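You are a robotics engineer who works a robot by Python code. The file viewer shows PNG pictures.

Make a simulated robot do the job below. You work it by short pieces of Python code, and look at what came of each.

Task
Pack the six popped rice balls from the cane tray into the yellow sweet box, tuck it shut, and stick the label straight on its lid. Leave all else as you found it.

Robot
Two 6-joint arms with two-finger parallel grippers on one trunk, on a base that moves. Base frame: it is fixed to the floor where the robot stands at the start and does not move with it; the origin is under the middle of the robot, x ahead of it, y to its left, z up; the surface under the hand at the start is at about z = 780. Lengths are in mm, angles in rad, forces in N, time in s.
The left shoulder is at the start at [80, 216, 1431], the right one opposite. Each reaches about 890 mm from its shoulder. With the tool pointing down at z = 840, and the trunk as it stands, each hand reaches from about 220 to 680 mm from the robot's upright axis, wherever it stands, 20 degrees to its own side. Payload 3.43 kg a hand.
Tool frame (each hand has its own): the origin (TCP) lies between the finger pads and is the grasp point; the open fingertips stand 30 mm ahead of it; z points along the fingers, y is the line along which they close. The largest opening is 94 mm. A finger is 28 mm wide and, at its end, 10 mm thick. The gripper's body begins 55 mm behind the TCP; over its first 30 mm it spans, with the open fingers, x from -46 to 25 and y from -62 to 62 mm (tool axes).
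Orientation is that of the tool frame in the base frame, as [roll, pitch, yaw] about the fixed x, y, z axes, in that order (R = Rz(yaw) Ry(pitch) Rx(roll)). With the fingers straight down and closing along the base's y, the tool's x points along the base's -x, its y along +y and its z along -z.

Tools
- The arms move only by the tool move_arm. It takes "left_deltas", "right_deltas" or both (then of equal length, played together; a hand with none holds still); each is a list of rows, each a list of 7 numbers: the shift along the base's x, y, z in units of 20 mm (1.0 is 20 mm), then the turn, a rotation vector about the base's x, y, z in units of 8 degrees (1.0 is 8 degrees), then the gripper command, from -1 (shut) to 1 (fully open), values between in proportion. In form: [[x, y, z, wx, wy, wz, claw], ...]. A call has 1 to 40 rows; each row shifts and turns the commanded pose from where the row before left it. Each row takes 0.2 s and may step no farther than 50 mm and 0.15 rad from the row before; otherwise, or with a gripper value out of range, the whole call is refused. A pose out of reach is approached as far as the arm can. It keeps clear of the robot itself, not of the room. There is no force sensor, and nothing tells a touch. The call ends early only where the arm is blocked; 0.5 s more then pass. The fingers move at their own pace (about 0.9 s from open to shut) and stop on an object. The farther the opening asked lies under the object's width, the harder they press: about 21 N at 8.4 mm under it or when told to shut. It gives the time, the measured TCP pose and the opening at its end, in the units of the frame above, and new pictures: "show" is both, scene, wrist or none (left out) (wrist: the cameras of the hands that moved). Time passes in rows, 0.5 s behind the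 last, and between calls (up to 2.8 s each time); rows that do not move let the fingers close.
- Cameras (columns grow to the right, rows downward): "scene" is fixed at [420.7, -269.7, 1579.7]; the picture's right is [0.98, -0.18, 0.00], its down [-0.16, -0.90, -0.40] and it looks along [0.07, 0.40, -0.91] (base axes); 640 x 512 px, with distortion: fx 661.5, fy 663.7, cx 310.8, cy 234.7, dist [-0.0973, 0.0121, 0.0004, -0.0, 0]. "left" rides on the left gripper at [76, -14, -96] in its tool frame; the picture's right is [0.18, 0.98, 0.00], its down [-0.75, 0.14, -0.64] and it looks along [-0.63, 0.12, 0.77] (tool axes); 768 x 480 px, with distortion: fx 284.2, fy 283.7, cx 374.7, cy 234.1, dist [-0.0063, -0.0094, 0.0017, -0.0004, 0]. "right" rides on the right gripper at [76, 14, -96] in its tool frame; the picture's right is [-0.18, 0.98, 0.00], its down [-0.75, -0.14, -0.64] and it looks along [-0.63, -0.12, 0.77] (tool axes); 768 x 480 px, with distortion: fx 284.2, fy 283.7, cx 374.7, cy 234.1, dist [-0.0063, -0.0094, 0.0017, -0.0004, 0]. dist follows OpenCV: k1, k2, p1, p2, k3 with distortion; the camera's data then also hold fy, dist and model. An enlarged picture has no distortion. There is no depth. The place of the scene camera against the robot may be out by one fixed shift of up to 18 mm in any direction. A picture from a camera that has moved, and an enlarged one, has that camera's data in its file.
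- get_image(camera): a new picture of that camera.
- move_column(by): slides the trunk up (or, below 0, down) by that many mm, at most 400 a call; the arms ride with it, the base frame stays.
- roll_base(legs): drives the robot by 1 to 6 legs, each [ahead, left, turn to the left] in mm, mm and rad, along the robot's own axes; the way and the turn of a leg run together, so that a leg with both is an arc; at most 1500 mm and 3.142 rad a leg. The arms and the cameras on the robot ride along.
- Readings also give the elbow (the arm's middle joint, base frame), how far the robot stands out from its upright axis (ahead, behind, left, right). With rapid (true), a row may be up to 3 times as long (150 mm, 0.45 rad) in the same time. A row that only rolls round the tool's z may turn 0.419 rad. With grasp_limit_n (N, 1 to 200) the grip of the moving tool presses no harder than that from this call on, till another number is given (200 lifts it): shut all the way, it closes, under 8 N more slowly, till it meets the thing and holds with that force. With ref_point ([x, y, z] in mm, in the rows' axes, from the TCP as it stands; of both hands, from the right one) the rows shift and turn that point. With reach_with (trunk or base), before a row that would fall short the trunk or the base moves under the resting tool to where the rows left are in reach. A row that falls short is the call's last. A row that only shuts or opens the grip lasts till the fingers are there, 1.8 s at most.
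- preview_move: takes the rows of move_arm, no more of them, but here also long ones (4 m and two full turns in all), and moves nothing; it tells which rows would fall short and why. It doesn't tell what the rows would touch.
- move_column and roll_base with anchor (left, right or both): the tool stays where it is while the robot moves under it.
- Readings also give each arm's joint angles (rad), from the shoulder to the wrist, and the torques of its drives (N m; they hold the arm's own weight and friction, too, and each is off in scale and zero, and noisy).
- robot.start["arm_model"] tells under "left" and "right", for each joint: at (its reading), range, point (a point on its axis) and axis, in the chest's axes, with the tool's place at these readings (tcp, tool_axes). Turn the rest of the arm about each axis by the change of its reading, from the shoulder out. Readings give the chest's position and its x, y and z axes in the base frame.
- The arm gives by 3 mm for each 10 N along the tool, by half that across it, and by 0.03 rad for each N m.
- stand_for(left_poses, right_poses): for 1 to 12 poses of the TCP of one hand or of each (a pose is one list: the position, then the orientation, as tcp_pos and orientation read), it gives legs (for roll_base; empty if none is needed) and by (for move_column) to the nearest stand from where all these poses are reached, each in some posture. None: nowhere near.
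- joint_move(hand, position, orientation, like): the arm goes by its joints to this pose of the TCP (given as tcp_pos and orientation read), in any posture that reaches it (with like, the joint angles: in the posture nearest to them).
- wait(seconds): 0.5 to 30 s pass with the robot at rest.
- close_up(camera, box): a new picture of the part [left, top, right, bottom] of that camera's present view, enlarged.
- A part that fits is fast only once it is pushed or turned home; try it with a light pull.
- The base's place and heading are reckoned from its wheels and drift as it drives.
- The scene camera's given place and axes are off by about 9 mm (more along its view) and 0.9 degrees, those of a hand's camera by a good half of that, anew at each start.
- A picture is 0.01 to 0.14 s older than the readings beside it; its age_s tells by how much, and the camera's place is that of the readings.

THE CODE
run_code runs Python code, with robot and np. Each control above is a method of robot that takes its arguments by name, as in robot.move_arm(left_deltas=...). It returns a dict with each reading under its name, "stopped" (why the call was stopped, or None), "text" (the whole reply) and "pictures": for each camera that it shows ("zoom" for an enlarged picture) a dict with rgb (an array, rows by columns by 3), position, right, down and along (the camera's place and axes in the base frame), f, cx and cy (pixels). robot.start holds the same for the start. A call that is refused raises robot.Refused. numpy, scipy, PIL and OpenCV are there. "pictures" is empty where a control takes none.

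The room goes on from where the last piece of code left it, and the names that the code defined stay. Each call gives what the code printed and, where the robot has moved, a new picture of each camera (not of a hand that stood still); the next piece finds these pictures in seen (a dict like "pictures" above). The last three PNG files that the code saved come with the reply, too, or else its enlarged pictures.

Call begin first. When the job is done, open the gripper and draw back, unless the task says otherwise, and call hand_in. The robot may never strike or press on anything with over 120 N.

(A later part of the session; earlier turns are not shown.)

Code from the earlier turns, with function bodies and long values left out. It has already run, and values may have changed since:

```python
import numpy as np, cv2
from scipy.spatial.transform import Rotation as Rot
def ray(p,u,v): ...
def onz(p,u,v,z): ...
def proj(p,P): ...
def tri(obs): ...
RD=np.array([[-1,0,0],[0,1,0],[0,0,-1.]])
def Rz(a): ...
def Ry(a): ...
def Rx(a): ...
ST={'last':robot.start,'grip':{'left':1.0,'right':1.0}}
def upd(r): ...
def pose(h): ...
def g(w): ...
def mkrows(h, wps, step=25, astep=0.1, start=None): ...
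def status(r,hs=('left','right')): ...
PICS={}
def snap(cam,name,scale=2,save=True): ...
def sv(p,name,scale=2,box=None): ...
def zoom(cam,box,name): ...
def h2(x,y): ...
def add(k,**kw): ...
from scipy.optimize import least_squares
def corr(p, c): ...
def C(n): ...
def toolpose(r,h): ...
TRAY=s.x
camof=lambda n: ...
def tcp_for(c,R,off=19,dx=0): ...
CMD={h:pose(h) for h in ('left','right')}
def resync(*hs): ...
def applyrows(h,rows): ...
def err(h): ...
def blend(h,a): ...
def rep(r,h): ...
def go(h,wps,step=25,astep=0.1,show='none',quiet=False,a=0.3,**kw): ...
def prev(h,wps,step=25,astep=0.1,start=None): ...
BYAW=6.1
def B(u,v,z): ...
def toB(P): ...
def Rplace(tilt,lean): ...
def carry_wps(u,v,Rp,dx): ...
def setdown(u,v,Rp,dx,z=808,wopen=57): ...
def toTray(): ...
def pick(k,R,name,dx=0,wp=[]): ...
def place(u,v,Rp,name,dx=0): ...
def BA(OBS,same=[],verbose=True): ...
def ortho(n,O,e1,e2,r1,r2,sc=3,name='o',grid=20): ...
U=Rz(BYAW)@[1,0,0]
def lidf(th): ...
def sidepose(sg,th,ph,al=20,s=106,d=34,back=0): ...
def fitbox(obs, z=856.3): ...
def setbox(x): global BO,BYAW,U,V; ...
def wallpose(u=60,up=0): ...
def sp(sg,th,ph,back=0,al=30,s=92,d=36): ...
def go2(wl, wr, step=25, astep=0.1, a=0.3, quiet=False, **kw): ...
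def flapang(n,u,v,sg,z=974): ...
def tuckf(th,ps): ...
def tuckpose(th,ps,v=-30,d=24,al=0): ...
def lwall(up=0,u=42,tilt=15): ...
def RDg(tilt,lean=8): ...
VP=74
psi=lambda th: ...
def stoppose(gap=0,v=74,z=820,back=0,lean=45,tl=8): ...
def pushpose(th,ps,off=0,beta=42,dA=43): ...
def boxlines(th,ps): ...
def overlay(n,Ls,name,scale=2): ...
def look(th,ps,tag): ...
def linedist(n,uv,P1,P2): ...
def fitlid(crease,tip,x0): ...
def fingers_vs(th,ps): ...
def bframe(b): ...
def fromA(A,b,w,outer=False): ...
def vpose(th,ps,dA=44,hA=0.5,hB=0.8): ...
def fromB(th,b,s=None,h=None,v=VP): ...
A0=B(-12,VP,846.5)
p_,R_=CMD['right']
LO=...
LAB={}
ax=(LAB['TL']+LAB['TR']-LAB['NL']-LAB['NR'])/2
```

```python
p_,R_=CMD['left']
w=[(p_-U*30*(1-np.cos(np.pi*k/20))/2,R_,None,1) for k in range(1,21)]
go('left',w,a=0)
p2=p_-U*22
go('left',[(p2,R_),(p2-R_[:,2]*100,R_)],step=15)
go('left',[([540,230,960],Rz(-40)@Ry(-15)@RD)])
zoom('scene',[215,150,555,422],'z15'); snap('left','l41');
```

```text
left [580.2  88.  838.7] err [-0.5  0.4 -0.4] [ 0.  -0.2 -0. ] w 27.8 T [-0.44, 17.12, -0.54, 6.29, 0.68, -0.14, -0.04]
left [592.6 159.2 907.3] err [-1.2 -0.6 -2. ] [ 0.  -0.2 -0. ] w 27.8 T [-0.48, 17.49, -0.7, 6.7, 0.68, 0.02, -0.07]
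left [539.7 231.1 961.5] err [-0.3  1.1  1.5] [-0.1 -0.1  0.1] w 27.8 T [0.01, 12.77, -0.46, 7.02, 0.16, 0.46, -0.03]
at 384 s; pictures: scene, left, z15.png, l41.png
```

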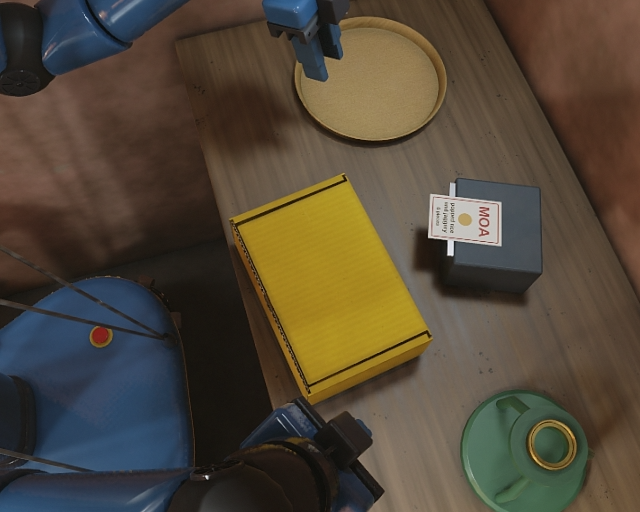

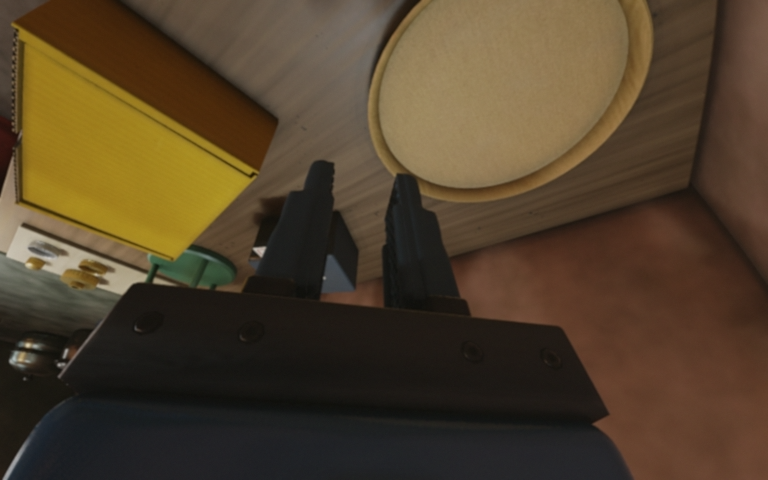

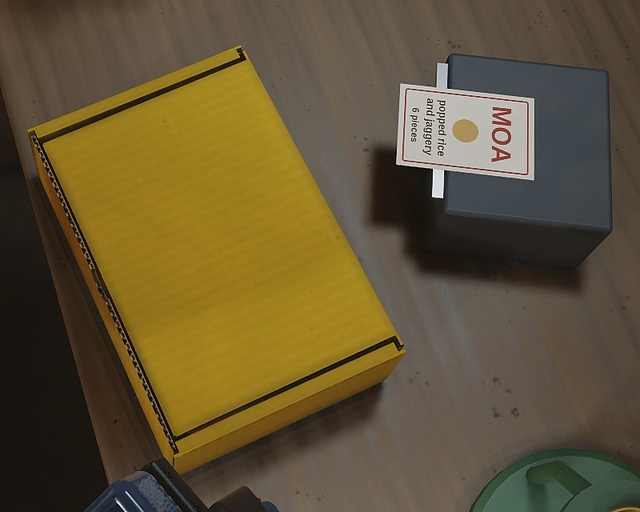

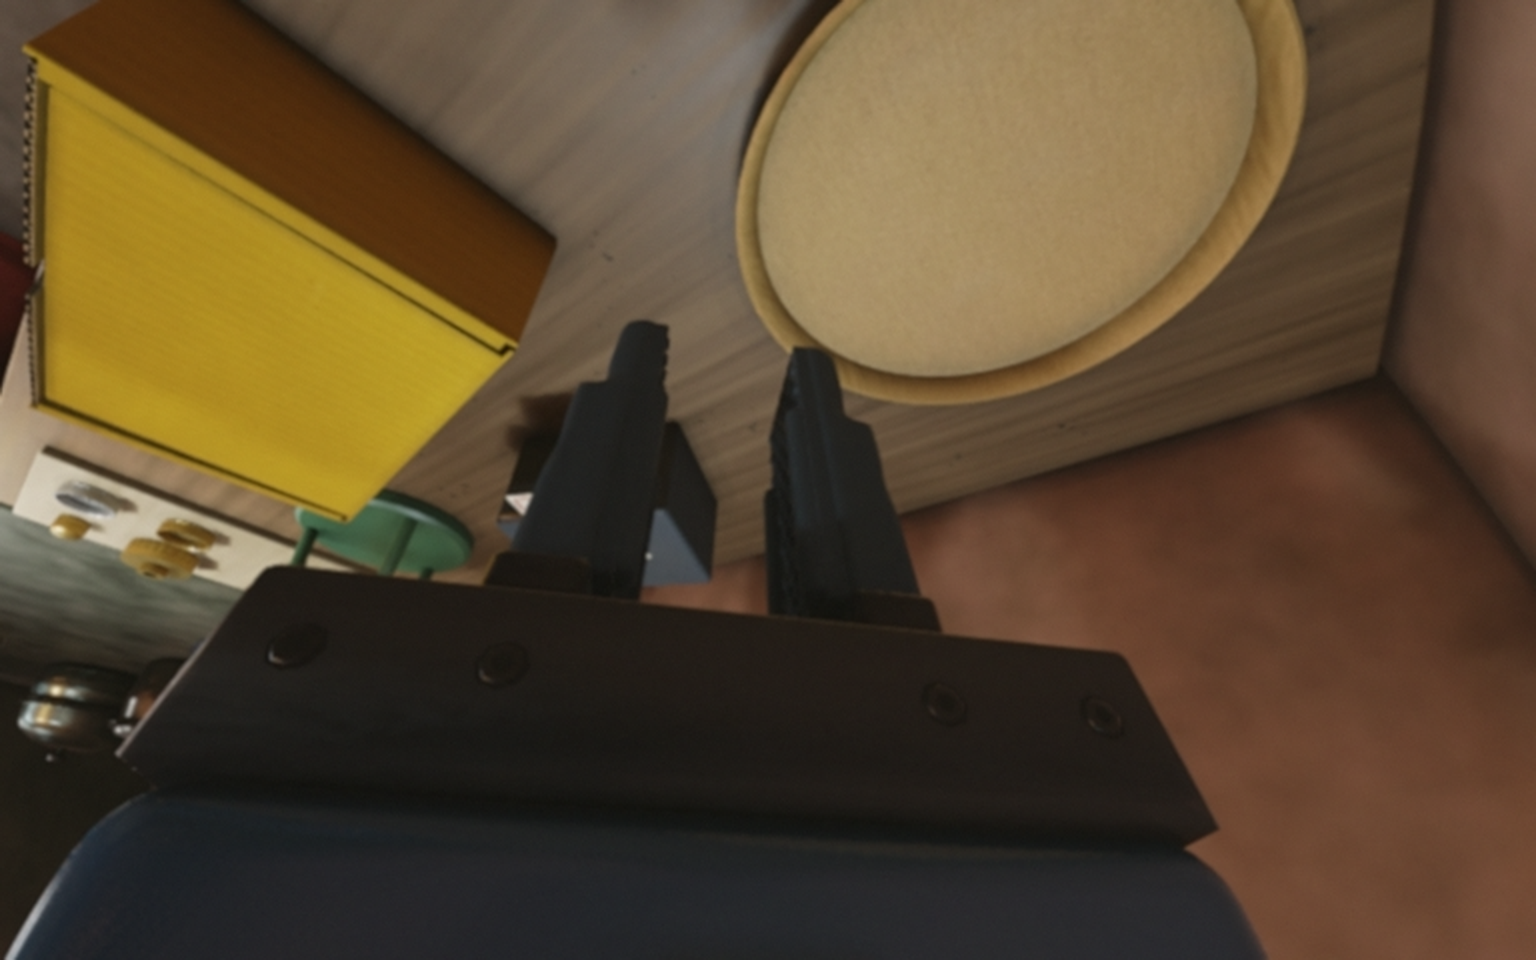

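```python
x=fitbox([('z15',27,131,(-1,117)),('z15',175,456,(-1,-117)),('z15',406,351,(154.5,-117)),('z15',242,45,(154.5,117)),('l41',*h2(22,46),(-1,117)),('l41',*h2(518,346),(154.5,117))]); setbox(x)
LY=-17.7; La=Rz(LY)@[1,0,0]; Lb=Rz(LY)@[0,1,0]; LF=(LAB['NL']+LAB['NR'])/2; LF[2]=853.9
HD=-56.
def Rh(h,pitch=0): return Rz(h)@Ry(pitch)@Rx(90)@Ry(-90)@RD
RG=Rh(HD); tipG=LF+12.5*La+8*Lb; tG=tipG-30*RG[:,2]
print(RG.round(2).tolist(),tG)
for nm,t_ in dict(tipL=(14,0,30),tipR=(-14,0,30),railR=(-20,0,-55),motor1=(-46,0,-55),motor2=(-46,0,-110),cam=(76,-14,-96),wrist=(0,0,-205)).items():
    q=tG+RG@np.array(t_); print(nm,q,'box',toB(q),'label a,b %.1f %.1f'%((q-LF)@La,(q-LF)@Lb),'tray r %.0f'%np.linalg.norm(q[:2]-TRAY[:2]))
go('right',[([440,-290,1050],Rz(30)@Ry(-40)@RD)],quiet=True)
go('left',[([520,200,1040],Rz(-40)@Ry(-45)@RD)],quiet=True)
r=upd(robot.move_column(by=-80)); resync(); print(r['chest position'])
prev('left',[([560,160,940],Rh(HD,25)),(tG-RG[:,2]*50+[0,0,40],Rh(HD,8)),(tG-RG[:,2]*50,RG),(tG,RG),(tG+[0,0,60],RG)],step=60,astep=.2)
```

```text
box [428.6 -35.6  13.8] res [-0.8 -1.1  0.1  0.2  0.2 -0.7  1.1 -0.8 -0.7  0.8  0.1  1.5]
[[0.83, 0.0, 0.56], [0.56, 0.0, -0.83], [-0.0, 1.0, -0.0]] [640.5  67.8 853.9]
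tipL [668.9  50.8 853.9] box [253.9  26.6 853.9] label a,b 21.2 19.0 tray r 250
tipR [645.7  35.1 853.9] box [227.7  17.  853.9] label a,b 3.8 -3.0 tray r 264
railR [593.2 102.2 853.9] box [192.7  94.7 853.9] label a,b -66.6 45.0 tray r 201
motor1 [571.6  87.7 853.9] box [168.3  85.7 853.9] label a,b -82.7 24.6 tray r 220
motor2 [540.9 133.3 853.9] box [149.3 137.3 853.9] label a,b -125.9 58.7 tray r 190
cam [649.8 189.9 839.9] box [268.6 166.3 839.9] label a,b -39.3 145.7 tray r 110
wrist [525.9 237.8 853.9] box [159.6 242.3 853.9] label a,b -171.9 153.6 tray r 124
[-0.6, -0.2, 1296.8]
left hand would fall short: row 12, 13, 14 (row 12: joint 6 at its end (1 is at the shoulder); short by 42.0 mm and 0.14 rad; another posture of the arm reaches the last pose; with reach_with the robot looks for a place from which the rows are in reach)
at 389 s; pictures: scene, right, left
```

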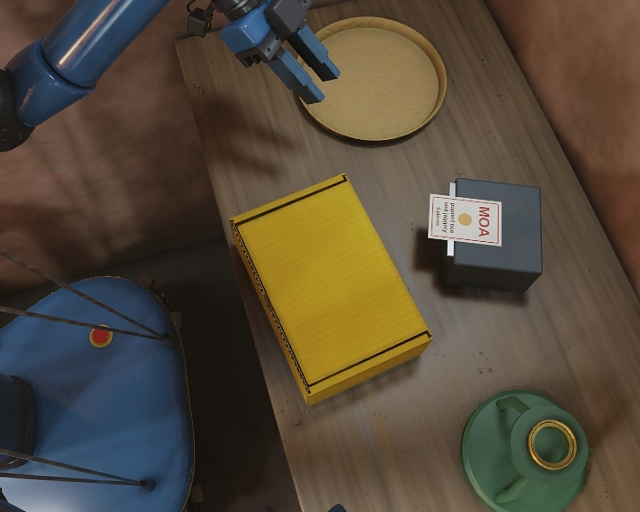

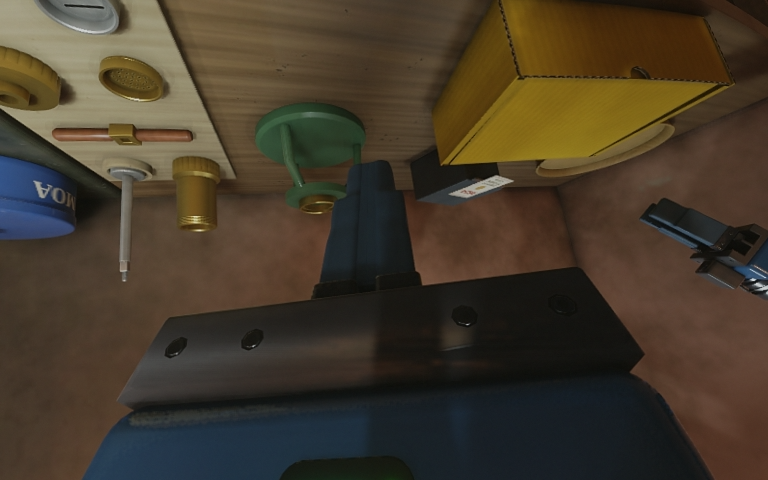

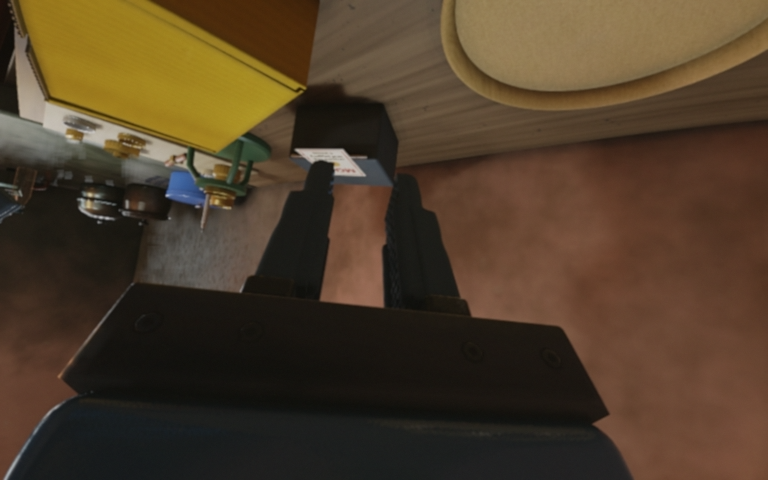

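```python
AM=robot.start['arm_model']
def fk(h,q,chest=None):
    m=AM[h]; T=np.eye(4); pts=[]
    for i in range(7):
        ax=np.array(m['axis'][i],float); p=np.array(m['point'][i],float)
        pts.append((T@np.r_[p,1])[:3])
        if np.linalg.norm(ax)<.5: continue
        Rr=Rot.from_rotvec(ax/np.linalg.norm(ax)*(q[i]-m['at'][i])).as_matrix(); Ti=np.eye(4); Ti[:3,:3]=Rr; Ti[:3,3]=p-Rr@p; T=T@Ti
    c=np.array(ST['last']['chest position'] if chest is None else chest,float)
    return c+(T@np.r_[m['tcp'],1])[:3],T[:3,:3]@np.array(m['tool_axes'],float).T,[c+x for x in pts]
def ik(h,p,R,q0,chest=None):
    idx=[0,1,3,4,5,6]
    def f(x):
        q=np.zeros(7);q[idx]=x; a,b,_=fk(h,q,chest); return np.r_[(a-p)/100,Rot.from_matrix(b@R.T).as_rotvec()]
    s=least_squares(f,np.array(q0)[idx]); q=np.zeros(7);q[idx]=s.x; return q,s.cost
print(fk('left',ST['last']['left_joint angles'])[0],ST['last']['left_tcp_pos'],ST['last']['left_joint angles'])
DEL=HD-LY
def apose(tilt=10,up=0,uc=77,vc=0,RG_=None):
    # label frame -> on lid; tilt about the far edge, near end raised
    RL0=Rz(LY); RL1=Rz(BYAW)@Ry(tilt)
    far0=LF+90*La; far1=B(uc+45,vc,856.5+up)
    M=RL1@RL0.T
    return far1+M@(tG-far0),M@(RG if RG_ is None else RG_)
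for nm,flip in (('cam far',np.eye(3)),('cam near',Rz(180))):
  for q0 in ([0,.5,0,1,-1.5,-1,1.5],[0,.5,0,1,1.5,1,-1.5]):
    out=[]
    for p,R in [(tG-RG[:,2]*50+[0,0,60],RG),(tG,RG),apose(10,40),apose(10,0)]:
        q,c=ik('left',p,R@flip,q0); q0=q; out.append(np.round(q,2).tolist()+[round(c,5)])
    print(nm); [print('  ',o) for o in out]
```

```text
[519.  199.5 960.9] [521.3, 199.3, 962.4] [0.229, 0.08, 0.0, 2.159, 0.602, -1.679, -0.686]
cam far
   [0.15, 0.19, 0.0, 1.39, -1.57, 1.13, 0.01, np.float64(0.0)]
   [0.05, 0.31, 0.0, 1.02, -1.43, 1.04, -0.27, np.float64(0.0)]
   [-0.64, -0.36, 0.0, 2.04, -0.7, -0.32, -0.76, np.float64(0.0)]
   [-0.64, -0.36, 0.0, 1.91, -1.03, -0.24, -0.41, np.float64(0.0)]
cam far
   [0.15, 0.19, 0.0, 1.39, 1.57, -1.13, -3.13, np.float64(0.0)]
   [0.05, 0.31, 0.0, 1.02, 1.71, -1.04, -3.41, np.float64(0.0)]
   [-0.64, -0.36, 0.0, 2.04, 2.44, 0.32, -3.9, np.float64(0.0)]
   [-0.64, -0.36, 0.0, 1.91, 2.11, 0.24, -3.56, np.float64(0.0)]
cam near
   [0.15, 0.19, 0.0, 1.38, -1.57, 1.13, 3.15, np.float64(0.0)]
   [0.05, 0.31, 0.0, 1.02, -1.43, 1.04, 2.87, np.float64(0.0)]
   [-0.64, -0.36, 0.0, 2.04, -0.7, -0.32, 2.38, np.float64(0.0)]
   [-0.64, -0.36, 0.0, 1.91, -1.03, -0.23, 2.73, np.float64(0.0)]
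cam near
   [0.15, 0.19, 0.0, 1.39, 1.57, -1.13, 0.01, np.float64(0.0)]
   [0.05, 0.31, 0.0, 1.02, 1.71, -1.04, -0.27, np.float64(0.0)]
   [-0.64, -0.36, 0.0, 2.04, 2.44, 0.32, -0.76, np.float64(0.0)]
   [-0.64, -0.36, 0.0, 1.91, 2.11, 0.24, -0.41, np.float64(0.0)]
at 389 s; pictures: none, as the robot has not moved
```

```python
pre=tG-RG[:,2]*60+[0,0,110]
q1,c=ik('left',pre,RG,[0.15,0.19,0,1.39,-1.57,1.13,0.01]); q0=np.array(ST['last']['left_joint angles']); print(np.round(q1,2).tolist(),c)
for f in np.linspace(0,1,7):
    p,R,pts=fk('left',q0+(q1-q0)*f); print(p+30*R[:,2],'cam',p+R@[76,-14,-96],'elbow',pts[3])
eul=Rot.from_matrix(RG).as_euler('xyz')
r=upd(robot.joint_move(hand='left',position=[float(a) for a in pre],orientation=[float(a) for a in eul],like=[float(a) for a in q1]))
status(r,('left',)); resync('left'); print(r['chest position'])
prev('left',[(tG-RG[:,2]*55,RG),(tG,RG),(tG+[0,0,60],RG)])
```

```text
[0.17, 0.18, 0.0, 1.56, -1.65, 1.16, 0.19] 2.015109402156419e-29
[535.2 185.9 939.6] cam [417.  267.  975.5] elbow [143.3 230.3 938.7]
[621.6 285.9 952.4] cam [474.8 301.4 959.8] elbow [149.1 231.  939.8]
[ 662.5  363.6 1009. ] cam [522.1 345.9 966.3] elbow [154.8 231.5 941. ]
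[ 677.8  368.2 1082.1] cam [559.3 370.1 993.6] elbow [160.6 232.  942.3]
[ 683.   293.3 1118.2] cam [ 591.4  352.7 1018.6] elbow [166.4 232.3 943.7]
[ 672.   180.3 1076.7] cam [ 615.4  298.9 1009. ] elbow [172.1 232.5 945.2]
[623.7  92.7 963.9] cam [616.3 239.6 949.9] elbow [177.9 232.6 946.8]
Traceback (most recent call last):
  File "code69", line 7, in <module>
    r=upd(robot.joint_move(hand='left',position=[float(a) for a in pre],orientation=[float(a) for a in eul],like=[float(a) for a in q1]))
          ~~~~~~~~~~~~~~~~^^^^^^^^^^^^^^^^^^^^^^^^^^^^^^^^^^^^^^^^^^^^^^^^^^^^^^^^^^^^^^^^^^^^^^^^^^^^^^^^^^^^^^^^^^^^^^^^^^^^^^^^^^^^^^
Refused: it found no way there; nothing moved
at 389 s; pictures: scene
```

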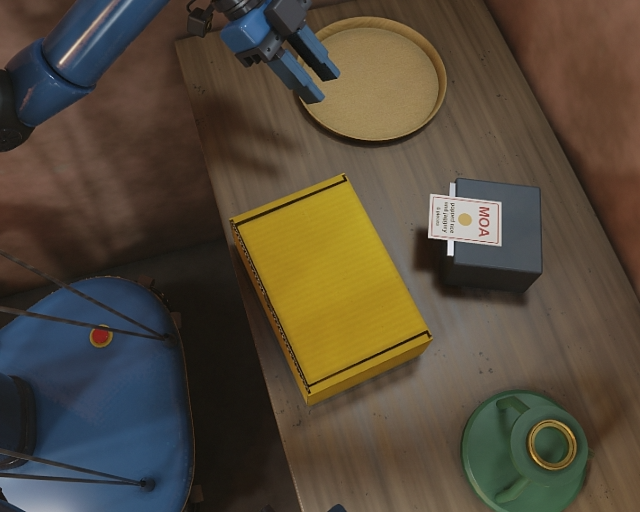

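```python
def jm(h,q):
    p,R,_=fk(h,q); eul=Rot.from_matrix(R).as_euler('xyz')
    print('to',p)
    r=upd(robot.joint_move(hand=h,position=[float(a) for a in p],orientation=[float(a) for a in eul],like=[float(a) for a in q]))
    status(r,(h,)); resync(h); return r
jm('left',np.array([0.10,0.08,0,1.80,0.0,-0.45,-0.3]))
jm('left',np.array([0.12,0.12,0,1.60,-1.3,0.45,0.1]))
jm('left',q1)
print(ST['last']['chest position'])
prev('left',[(pre,RG),(tG-RG[:,2]*55,RG),(tG,RG),(tG+[0,0,60],RG)])
```

```text
to [658.8 273.6 971.5]
Traceback (most recent call last):
  File "code70", line 7, in <module>
    jm('left',np.array([0.10,0.08,0,1.80,0.0,-0.45,-0.3]))
    ~~^^^^^^^^^^^^^^^^^^^^^^^^^^^^^^^^^^^^^^^^^^^^^^^^^^^^
  File "code70", line 5, in jm
    r=upd(robot.joint_move(hand=h,position=[float(a) for a in p],orientation=[float(a) for a in eul],like=[float(a) for a in q]))
          ~~~~~~~~~~~~~~~~^^^^^^^^^^^^^^^^^^^^^^^^^^^^^^^^^^^^^^^^^^^^^^^^^^^^^^^^^^^^^^^^^^^^^^^^^^^^^^^^^^^^^^^^^^^^^^^^^^^^^^
Refused: it found no way there; nothing moved
at 389 s; pictures: scene
```

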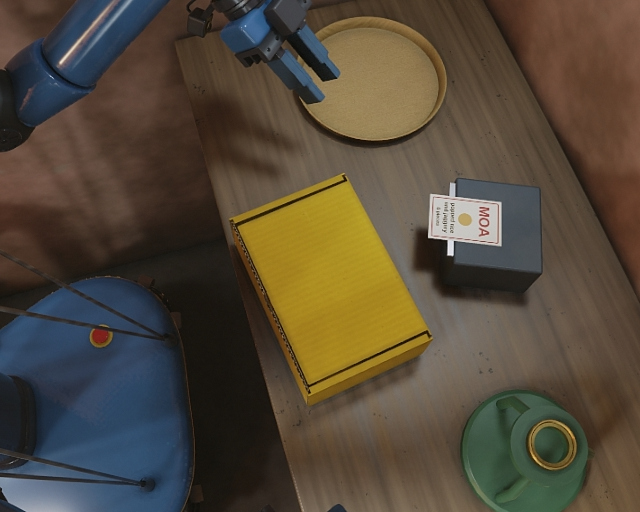

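```python
def qpath(h,qa,qb,n):
    return [fk(h,qa+(qb-qa)*k/n)[:2] for k in range(1,n+1)]
q0=np.array(ST['last']['left_joint angles']); qA=np.array([0.10,0.12,0,1.80,0.0,-0.45,-0.3])
w=qpath('left',q0,qA,16); prev('left',w,astep=.14)
r=go('left',w,astep=.14); status(r,('left',)); print(r['chest position'])
try:
    jm('left',np.array([0.12,0.14,0,1.62,-1.3,0.45,0.1]))
except robot.Refused as e: print('refused',e)
```

```text
every row is in reach
left [670.6 274.9 994.2] err [-0.7  0.  -0.8] [-0.  -0.1 -0. ] w 27.8 T [-0.25, 11.56, -0.55, 7.92, -0.07, 1.46, 0.01]
left [670.6 274.9 994.2] rpy [108.5  72.  113.3] w 27.8 q [0.1, 0.11, 0.0, 1.8, -0.01, -0.44, -0.29] T [-0.25, 11.56, -0.55, 7.92, -0.07, 1.46, 0.01]
[-0.4, -0.3, 1296.8]
to [ 668.3  199.8 1025. ]
left [ 667.9  199.6 1024.5] rpy [73.  14.2 67. ] w 27.8 q [0.12, 0.14, 0.0, 1.62, -1.3, 0.44, 0.1] T [-0.67, 12.65, -0.5, 8.47, 0.24, 0.27, 0.01]
at 395 s; pictures: scene, left
```

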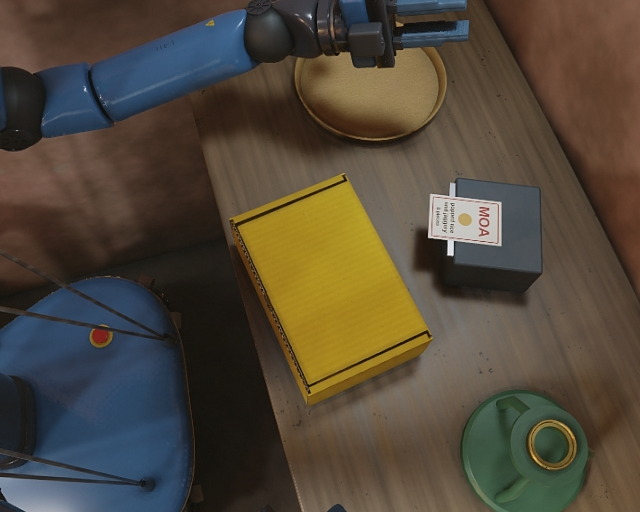

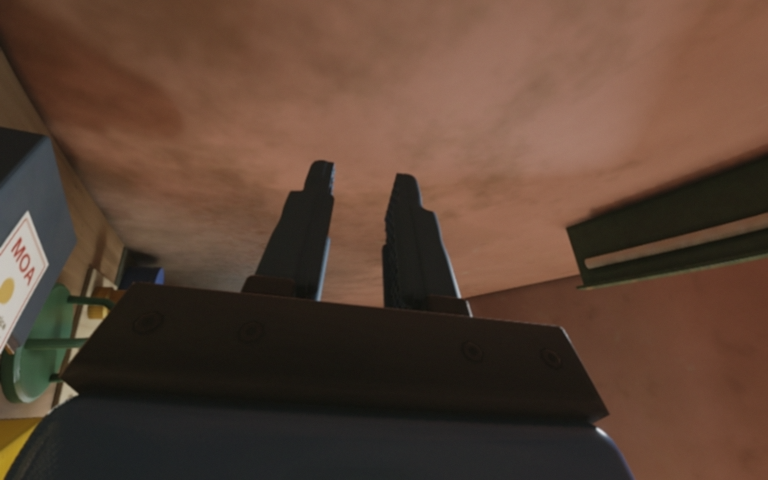

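```python
HD=-58.; RG=Rh(HD); tipG=LF+12.3*La+9.5*Lb; tG=tipG-30*RG[:,2]; pre=tG-RG[:,2]*55+[0,0,100]
for nm,t_ in dict(tipL=(14,0,30),tipR=(-14,0,30),motor1=(-46,0,-55),motor2=(-46,0,-110)).items():
    q=tG+RG@np.array(t_); print(nm,'box',toB(q),'label a,b %.1f %.1f'%((q-LF)@La,(q-LF)@Lb))
prev('left',[(pre,RG),(tG-RG[:,2]*55,RG),(tG,RG),(tG+[0,0,60],RG)])
go('left',[(pre,RG,g(24))])
go('left',[(tG-RG[:,2]*55+[0,0,25],RG)],step=15)
go('left',[(tG-RG[:,2]*45,RG)],step=8)
status(ST['last'],('left',))
snap('left','l42'); zoom('scene',[290,60,560,280],'z16')
print({k:proj(C('l42'),v)[0]*2 for k,v in LAB.items()})
```

```text
tipL box [254.7  27.6 853.9] label a,b 21.4 20.2
tipR box [228.1  18.8 853.9] label a,b 3.2 -1.2
motor1 box [171.1  89.5 853.9] label a,b -82.3 29.4
motor2 box [154.  141.8 853.9] label a,b -124.2 65.0
every row is in reach
left [612.5 115.5 954.2] err [-0.  -1.   0.3] [-0.1  0.2 -0.4] w 24.0 T [-0.7, 12.64, -0.57, 7.78, 0.88, 0.05, 0.0]
left [614.1 116.8 878.1] err [ 1.6  0.3 -0.8] [-0.2  0.2 -0.4] w 24.0 T [-0.64, 13.32, -0.34, 7.8, 0.87, 0.23, 0.01]
left [617.4 109.4 853.6] err [-0.4  1.4 -0.3] [-0.1  0.2 -0.4] w 24.0 T [-0.43, 13.59, -0.4, 7.71, 0.84, 0.35, 0.0]
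left [617.4 109.4 853.6] rpy [90.   0.3 31.6] w 24.0 q [0.16, 0.27, 0.0, 1.09, -1.48, 1.18, -0.22] T [-0.43, 13.59, -0.4, 7.71, 0.84, 0.35, 0.0]
{'NL': array([723.7, 325.7]), 'TL': array([761.2,  49. ]), 'TR': array([737.5, 176.6]), 'NR': array([707.6, 388.9])}
at 399 s; pictures: scene, left, l42.png, z16.png
```

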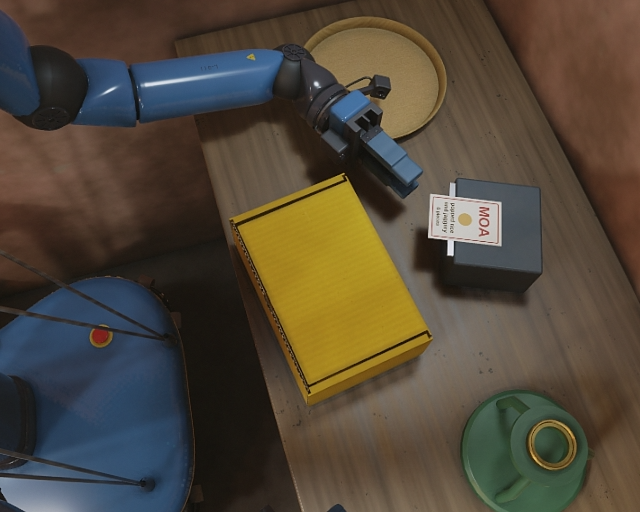

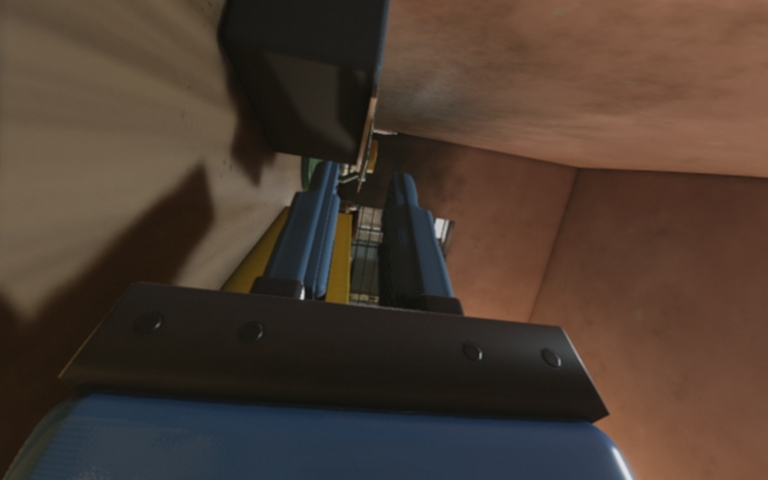

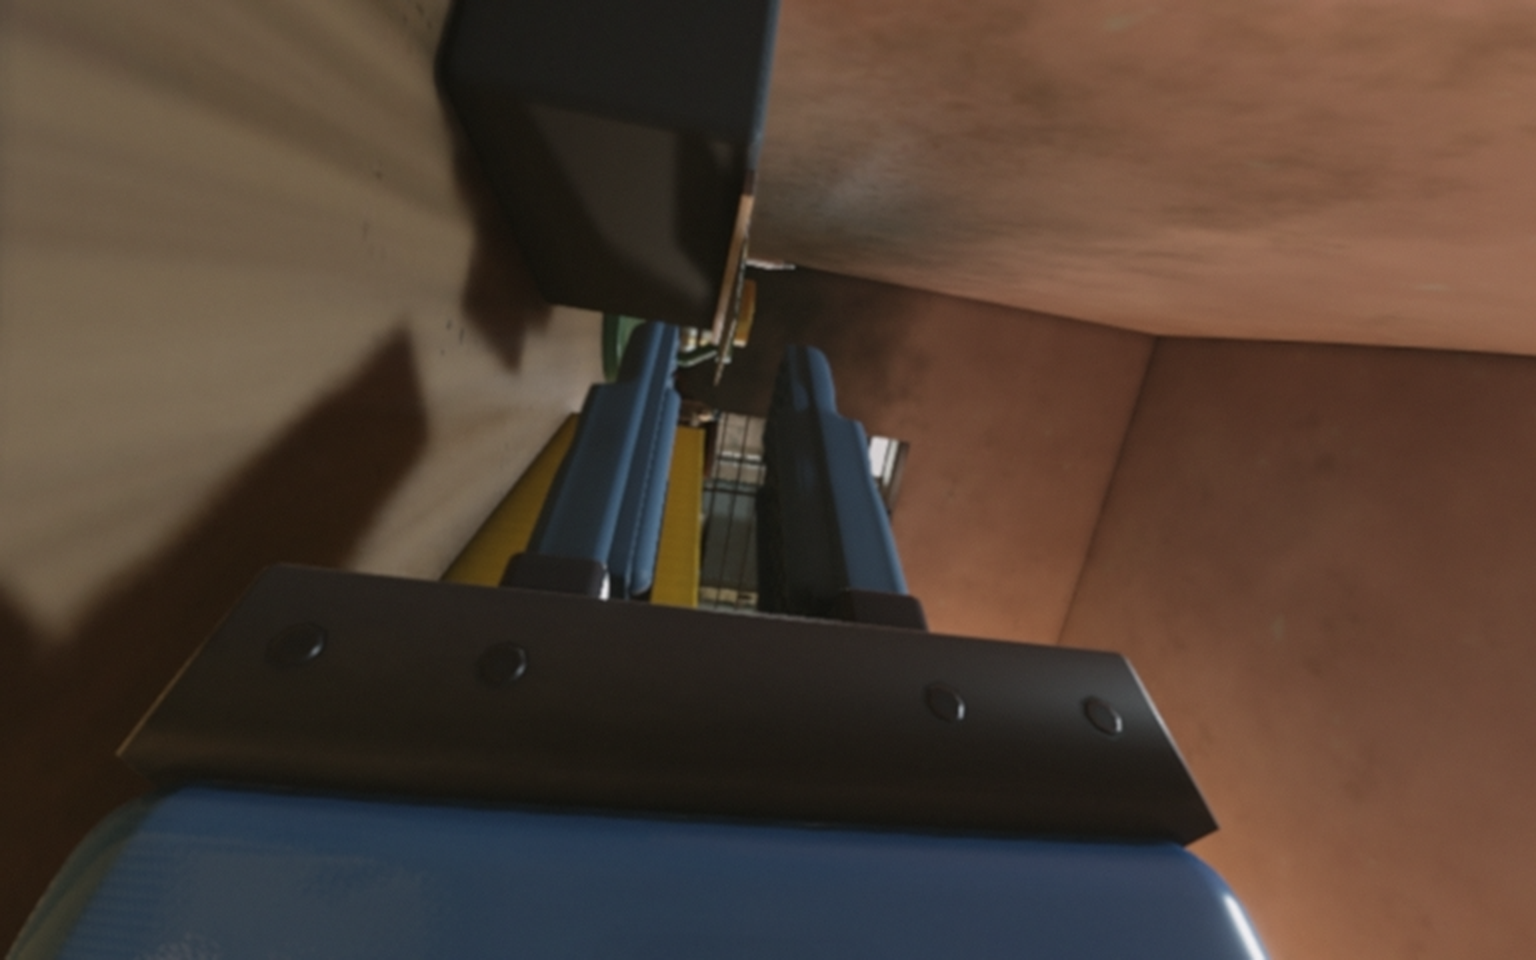

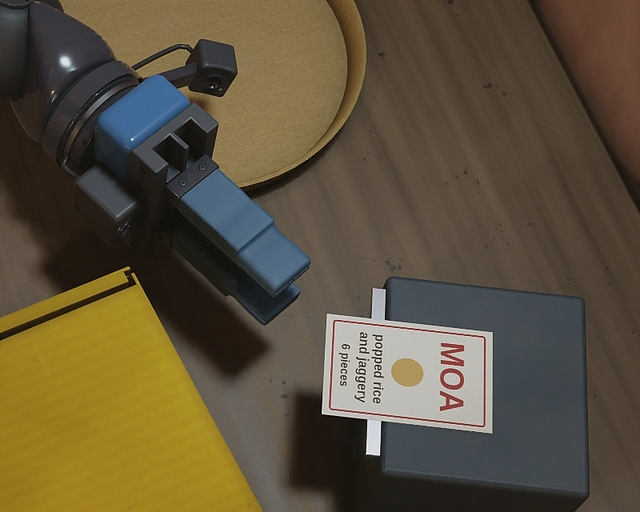

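```python
print(proj(C('l42'),[B(154.5,-117,856.3),B(154.5,60,856.3)])*2)
tG=tG+[0,0,2.0]
go('left',[(tG-RG[:,2]*8,RG)],step=6)
zoom('left',[300,100,460,260],'lz2'); zoom('scene',[360,130,540,274],'z17')
p,R=pose('left')
print('mid',proj(C('lz2'),[p+R@[13,0,30],p+R@[-13,0,30],p+R@[13,12,30],p+R@[13,-12,30]]))
print({k:proj(C('lz2'),v)[0] for k,v in LAB.items()})
```

```text
[[698.7 432.9]
 [687.  618.1]]
left [638.2  78.2 855.3] err [ 0.8  1.6 -0.6] [-0.   0.3  0.3] w 24.0 T [-0.81, 14.21, -0.54, 7.61, 0.88, 0.37, -0.04]
mid [[324.3 211.2]
 [302.6 343.6]
 [399.4 223.4]
 [247.6 198.8]]
{'NL': array([305.4, 295.3]), 'TL': array([ 374.2, -214.7]), 'TR': array([337.4,   3.9]), 'NR': array([285.7, 372.7])}
at 401 s; pictures: scene, left, lz2.png, z17.png
```

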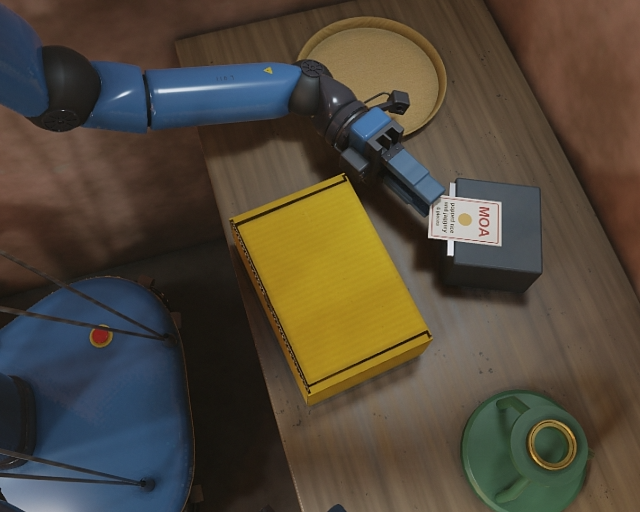

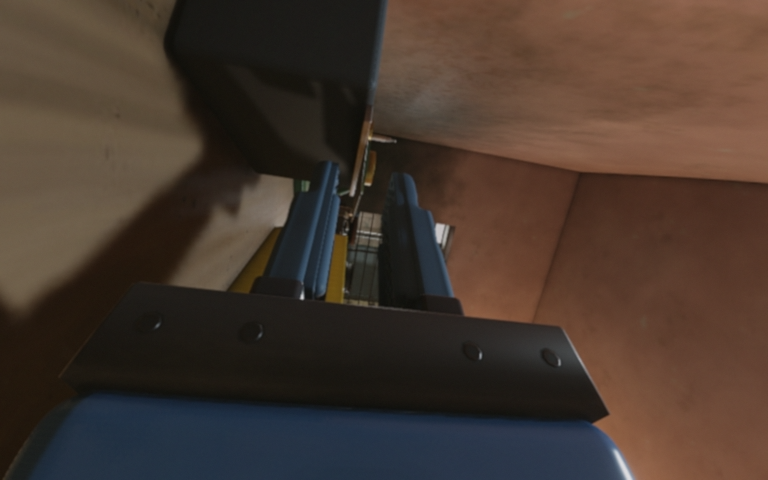

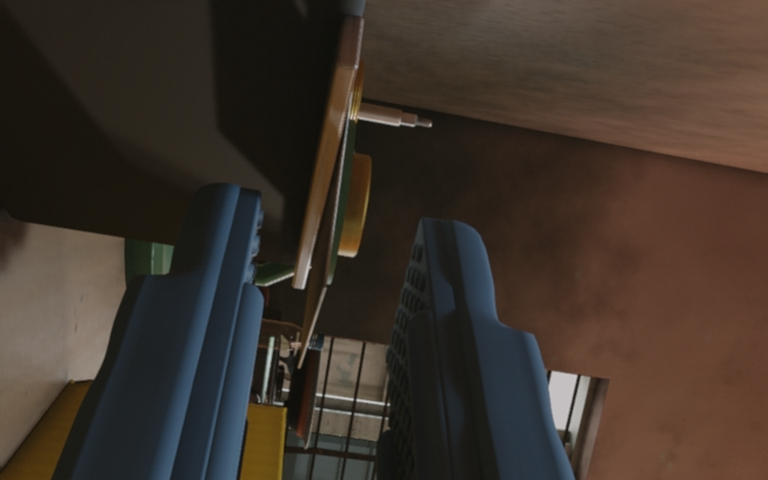

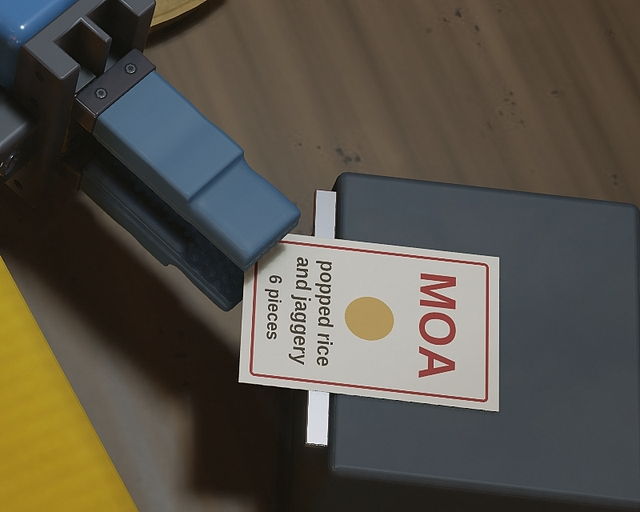

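```python
def ab(q): return np.array([(q-LF)@La,(q-LF)@Lb])
print('finger top corners',ab(onz(C('z17'),301,214,877)),ab(onz(C('z17'),250,258,877)),'model',ab(p+R@[14,22,30]),ab(p+R@[-14,22,30]))
print('strip front',ab(onz(C('z17'),316,191,853)),ab(onz(C('z17'),307,443,853)),'label',ab(onz(C('z17'),239,382,853.9)),ab(onz(C('z17'),499,257,853.9)))
tG=tG-[0,0,1.5]
go('left',[(tG-RG[:,2]*0.5,RG)],step=3)
zoom('left',[300,100,460,260],'lz3'); zoom('scene',[360,130,540,274],'z18')
```

```text
finger top corners [14.8 25.1] [-2.   5.8] model [15.7 27.3] [-2.3  5.8]
strip front [24.1 48.3] [ 24.6 -50.4] label [  0.  -30.8] [89.8 29.4]
left [640.5  70.  855.6] err [-0.9 -0.3  1.2] [-0.   0.3  0.2] w 24.0 T [-0.1, 14.07, -0.46, 7.54, 0.77, 0.43, 0.0]
at 402 s; pictures: scene, left, lz3.png, z18.png
```

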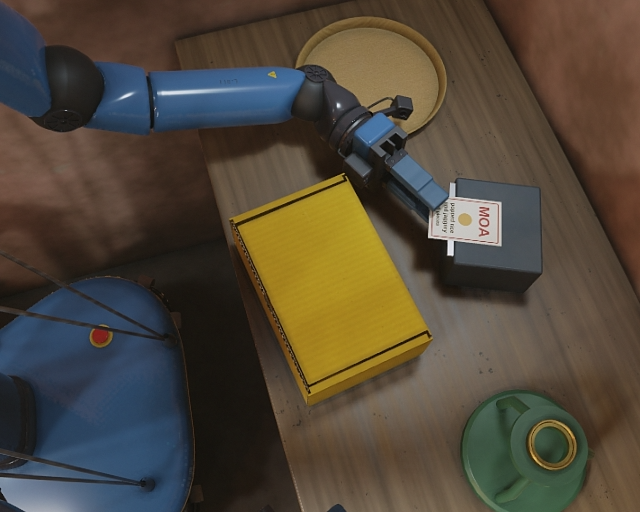

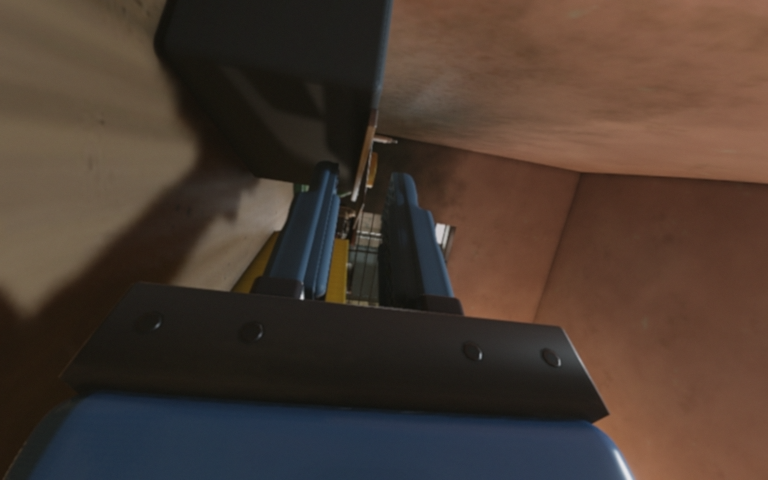

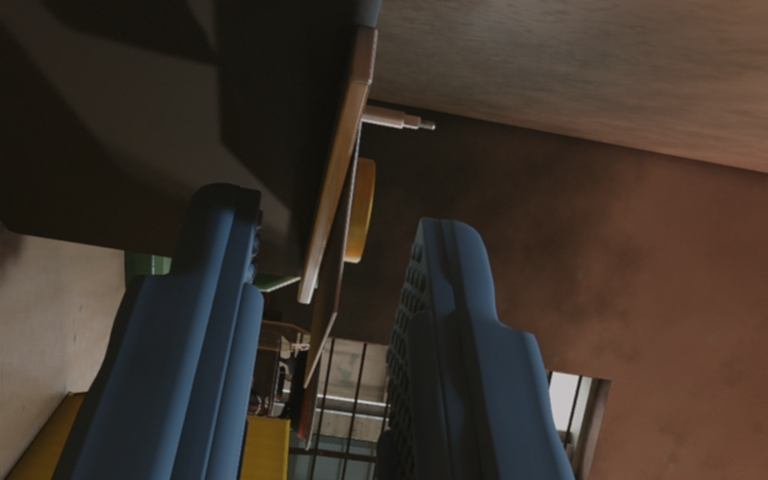

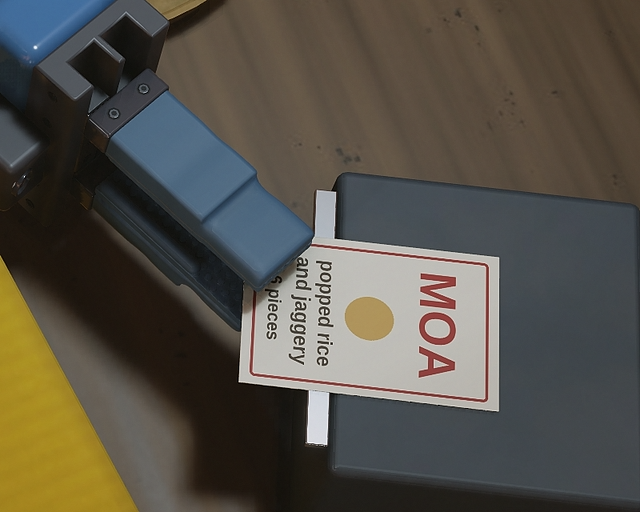

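```python
p,R=pose('left'); P=C('lz3')
offs=np.array([342,204])-proj(P,p+R@[13,0,30])[0]
for k,uv in (('NL',(336,314)),('NR',(305,387))):
    t_=R.T@(LAB[k]-p); a0=proj(P,p+R@[t_[0],0,t_[2]])[0]+offs; a1=proj(P,p+R@[t_[0],1,t_[2]])[0]+offs
    print(k,t_,'height over mid plane',(np.array(uv)-a0)@(a1-a0)/((a1-a0)@(a1-a0)))
go('left',[(None,None,g(8),1),(None,None,g(8),2)],a=0)
zoom('left',[300,100,460,260],'lz4')
go('left',[(None,None,-1,1),(None,None,-1,3)],a=0,grasp_limit_n=200)
zoom('left',[300,100,460,260],'lz5'); zoom('scene',[360,130,540,274],'z19');
```

```text
NL [ 8.6 -1.7  7.9] height over mid plane 0.5783049455140246
NR [-37.3  -1.8  47. ] height over mid plane -0.2478815902771307
left [641.9  69.9 854.9] err [ 0.8 -0.3  0.1] [-0.1 -0.3  0.1] w 7.7 T [-0.4, 14.67, -0.5, 7.25, 0.86, 0.5, -0.06]
left [641.   70.5 855.6] err [-0.1  0.3  0.8] [-0.2 -0.2  0.1] w 0.0 T [-0.37, 14.58, -0.41, 7.11, 0.85, 0.48, -0.03]
at 405 s; pictures: scene, left, lz4.png, lz5.png, z19.png
```

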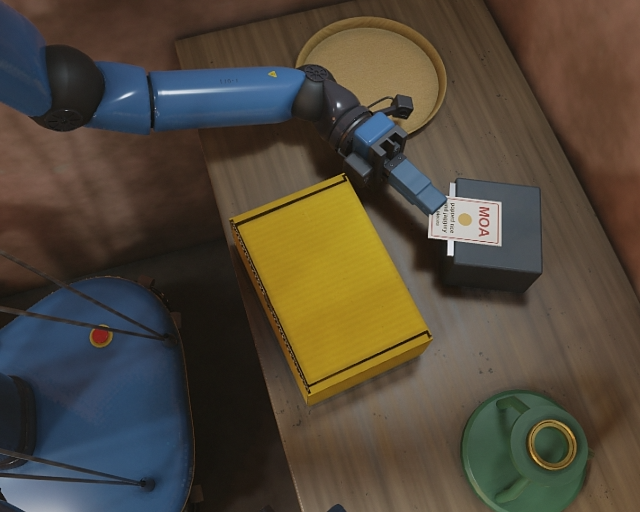

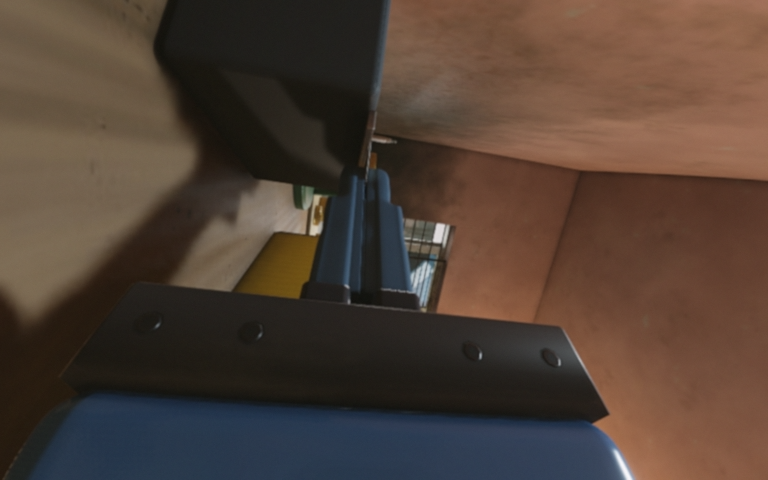

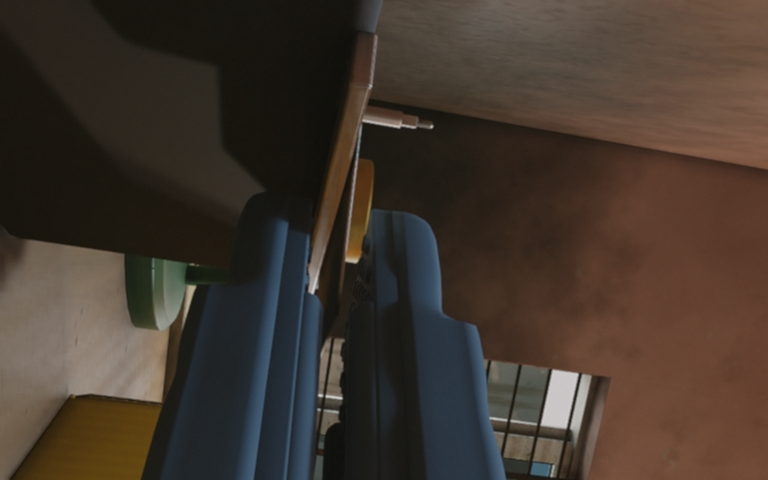

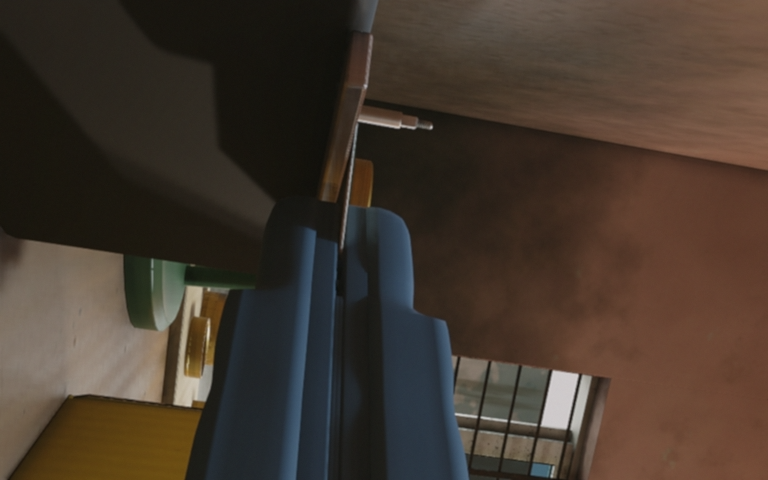

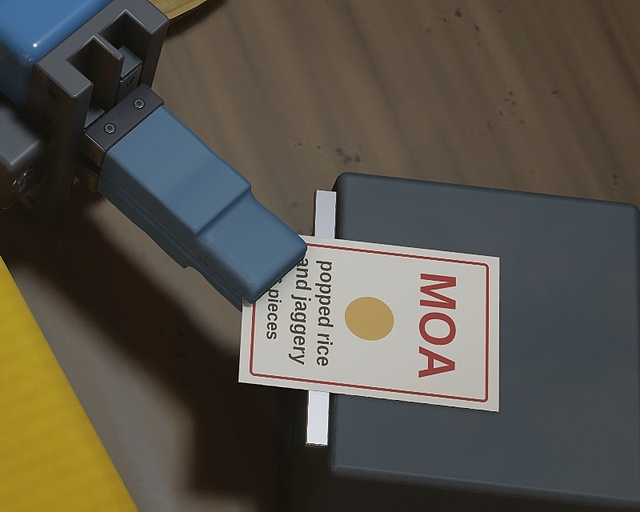

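```python
p0,R0_=CMD['left']
go('left',[(p0+[0,0,2.5]-La*1.5,R0_,-1,3)],a=0)
go('left',[(p0+[0,0,5]-La*3,R0_,-1,3)],a=0)
zoom('left',[300,60,460,220],'lz6'); zoom('scene',[360,130,540,274],'z20');
```

```text
left [639.9  70.3 857.9] err [ 0.2 -0.4  0.6] [-0.1 -0.3  0.1] w 0.0 T [-0.43, 14.18, -0.42, 7.16, 0.82, 0.47, -0.05]
left [638.2  72.  859.8] err [-0.1  0.9  0. ] [-0.2 -0.2  0.1] w 0.0 T [-0.45, 14.17, -0.4, 7.39, 0.78, 0.46, -0.02]
at 406 s; pictures: scene, left, lz6.png, z20.png
```

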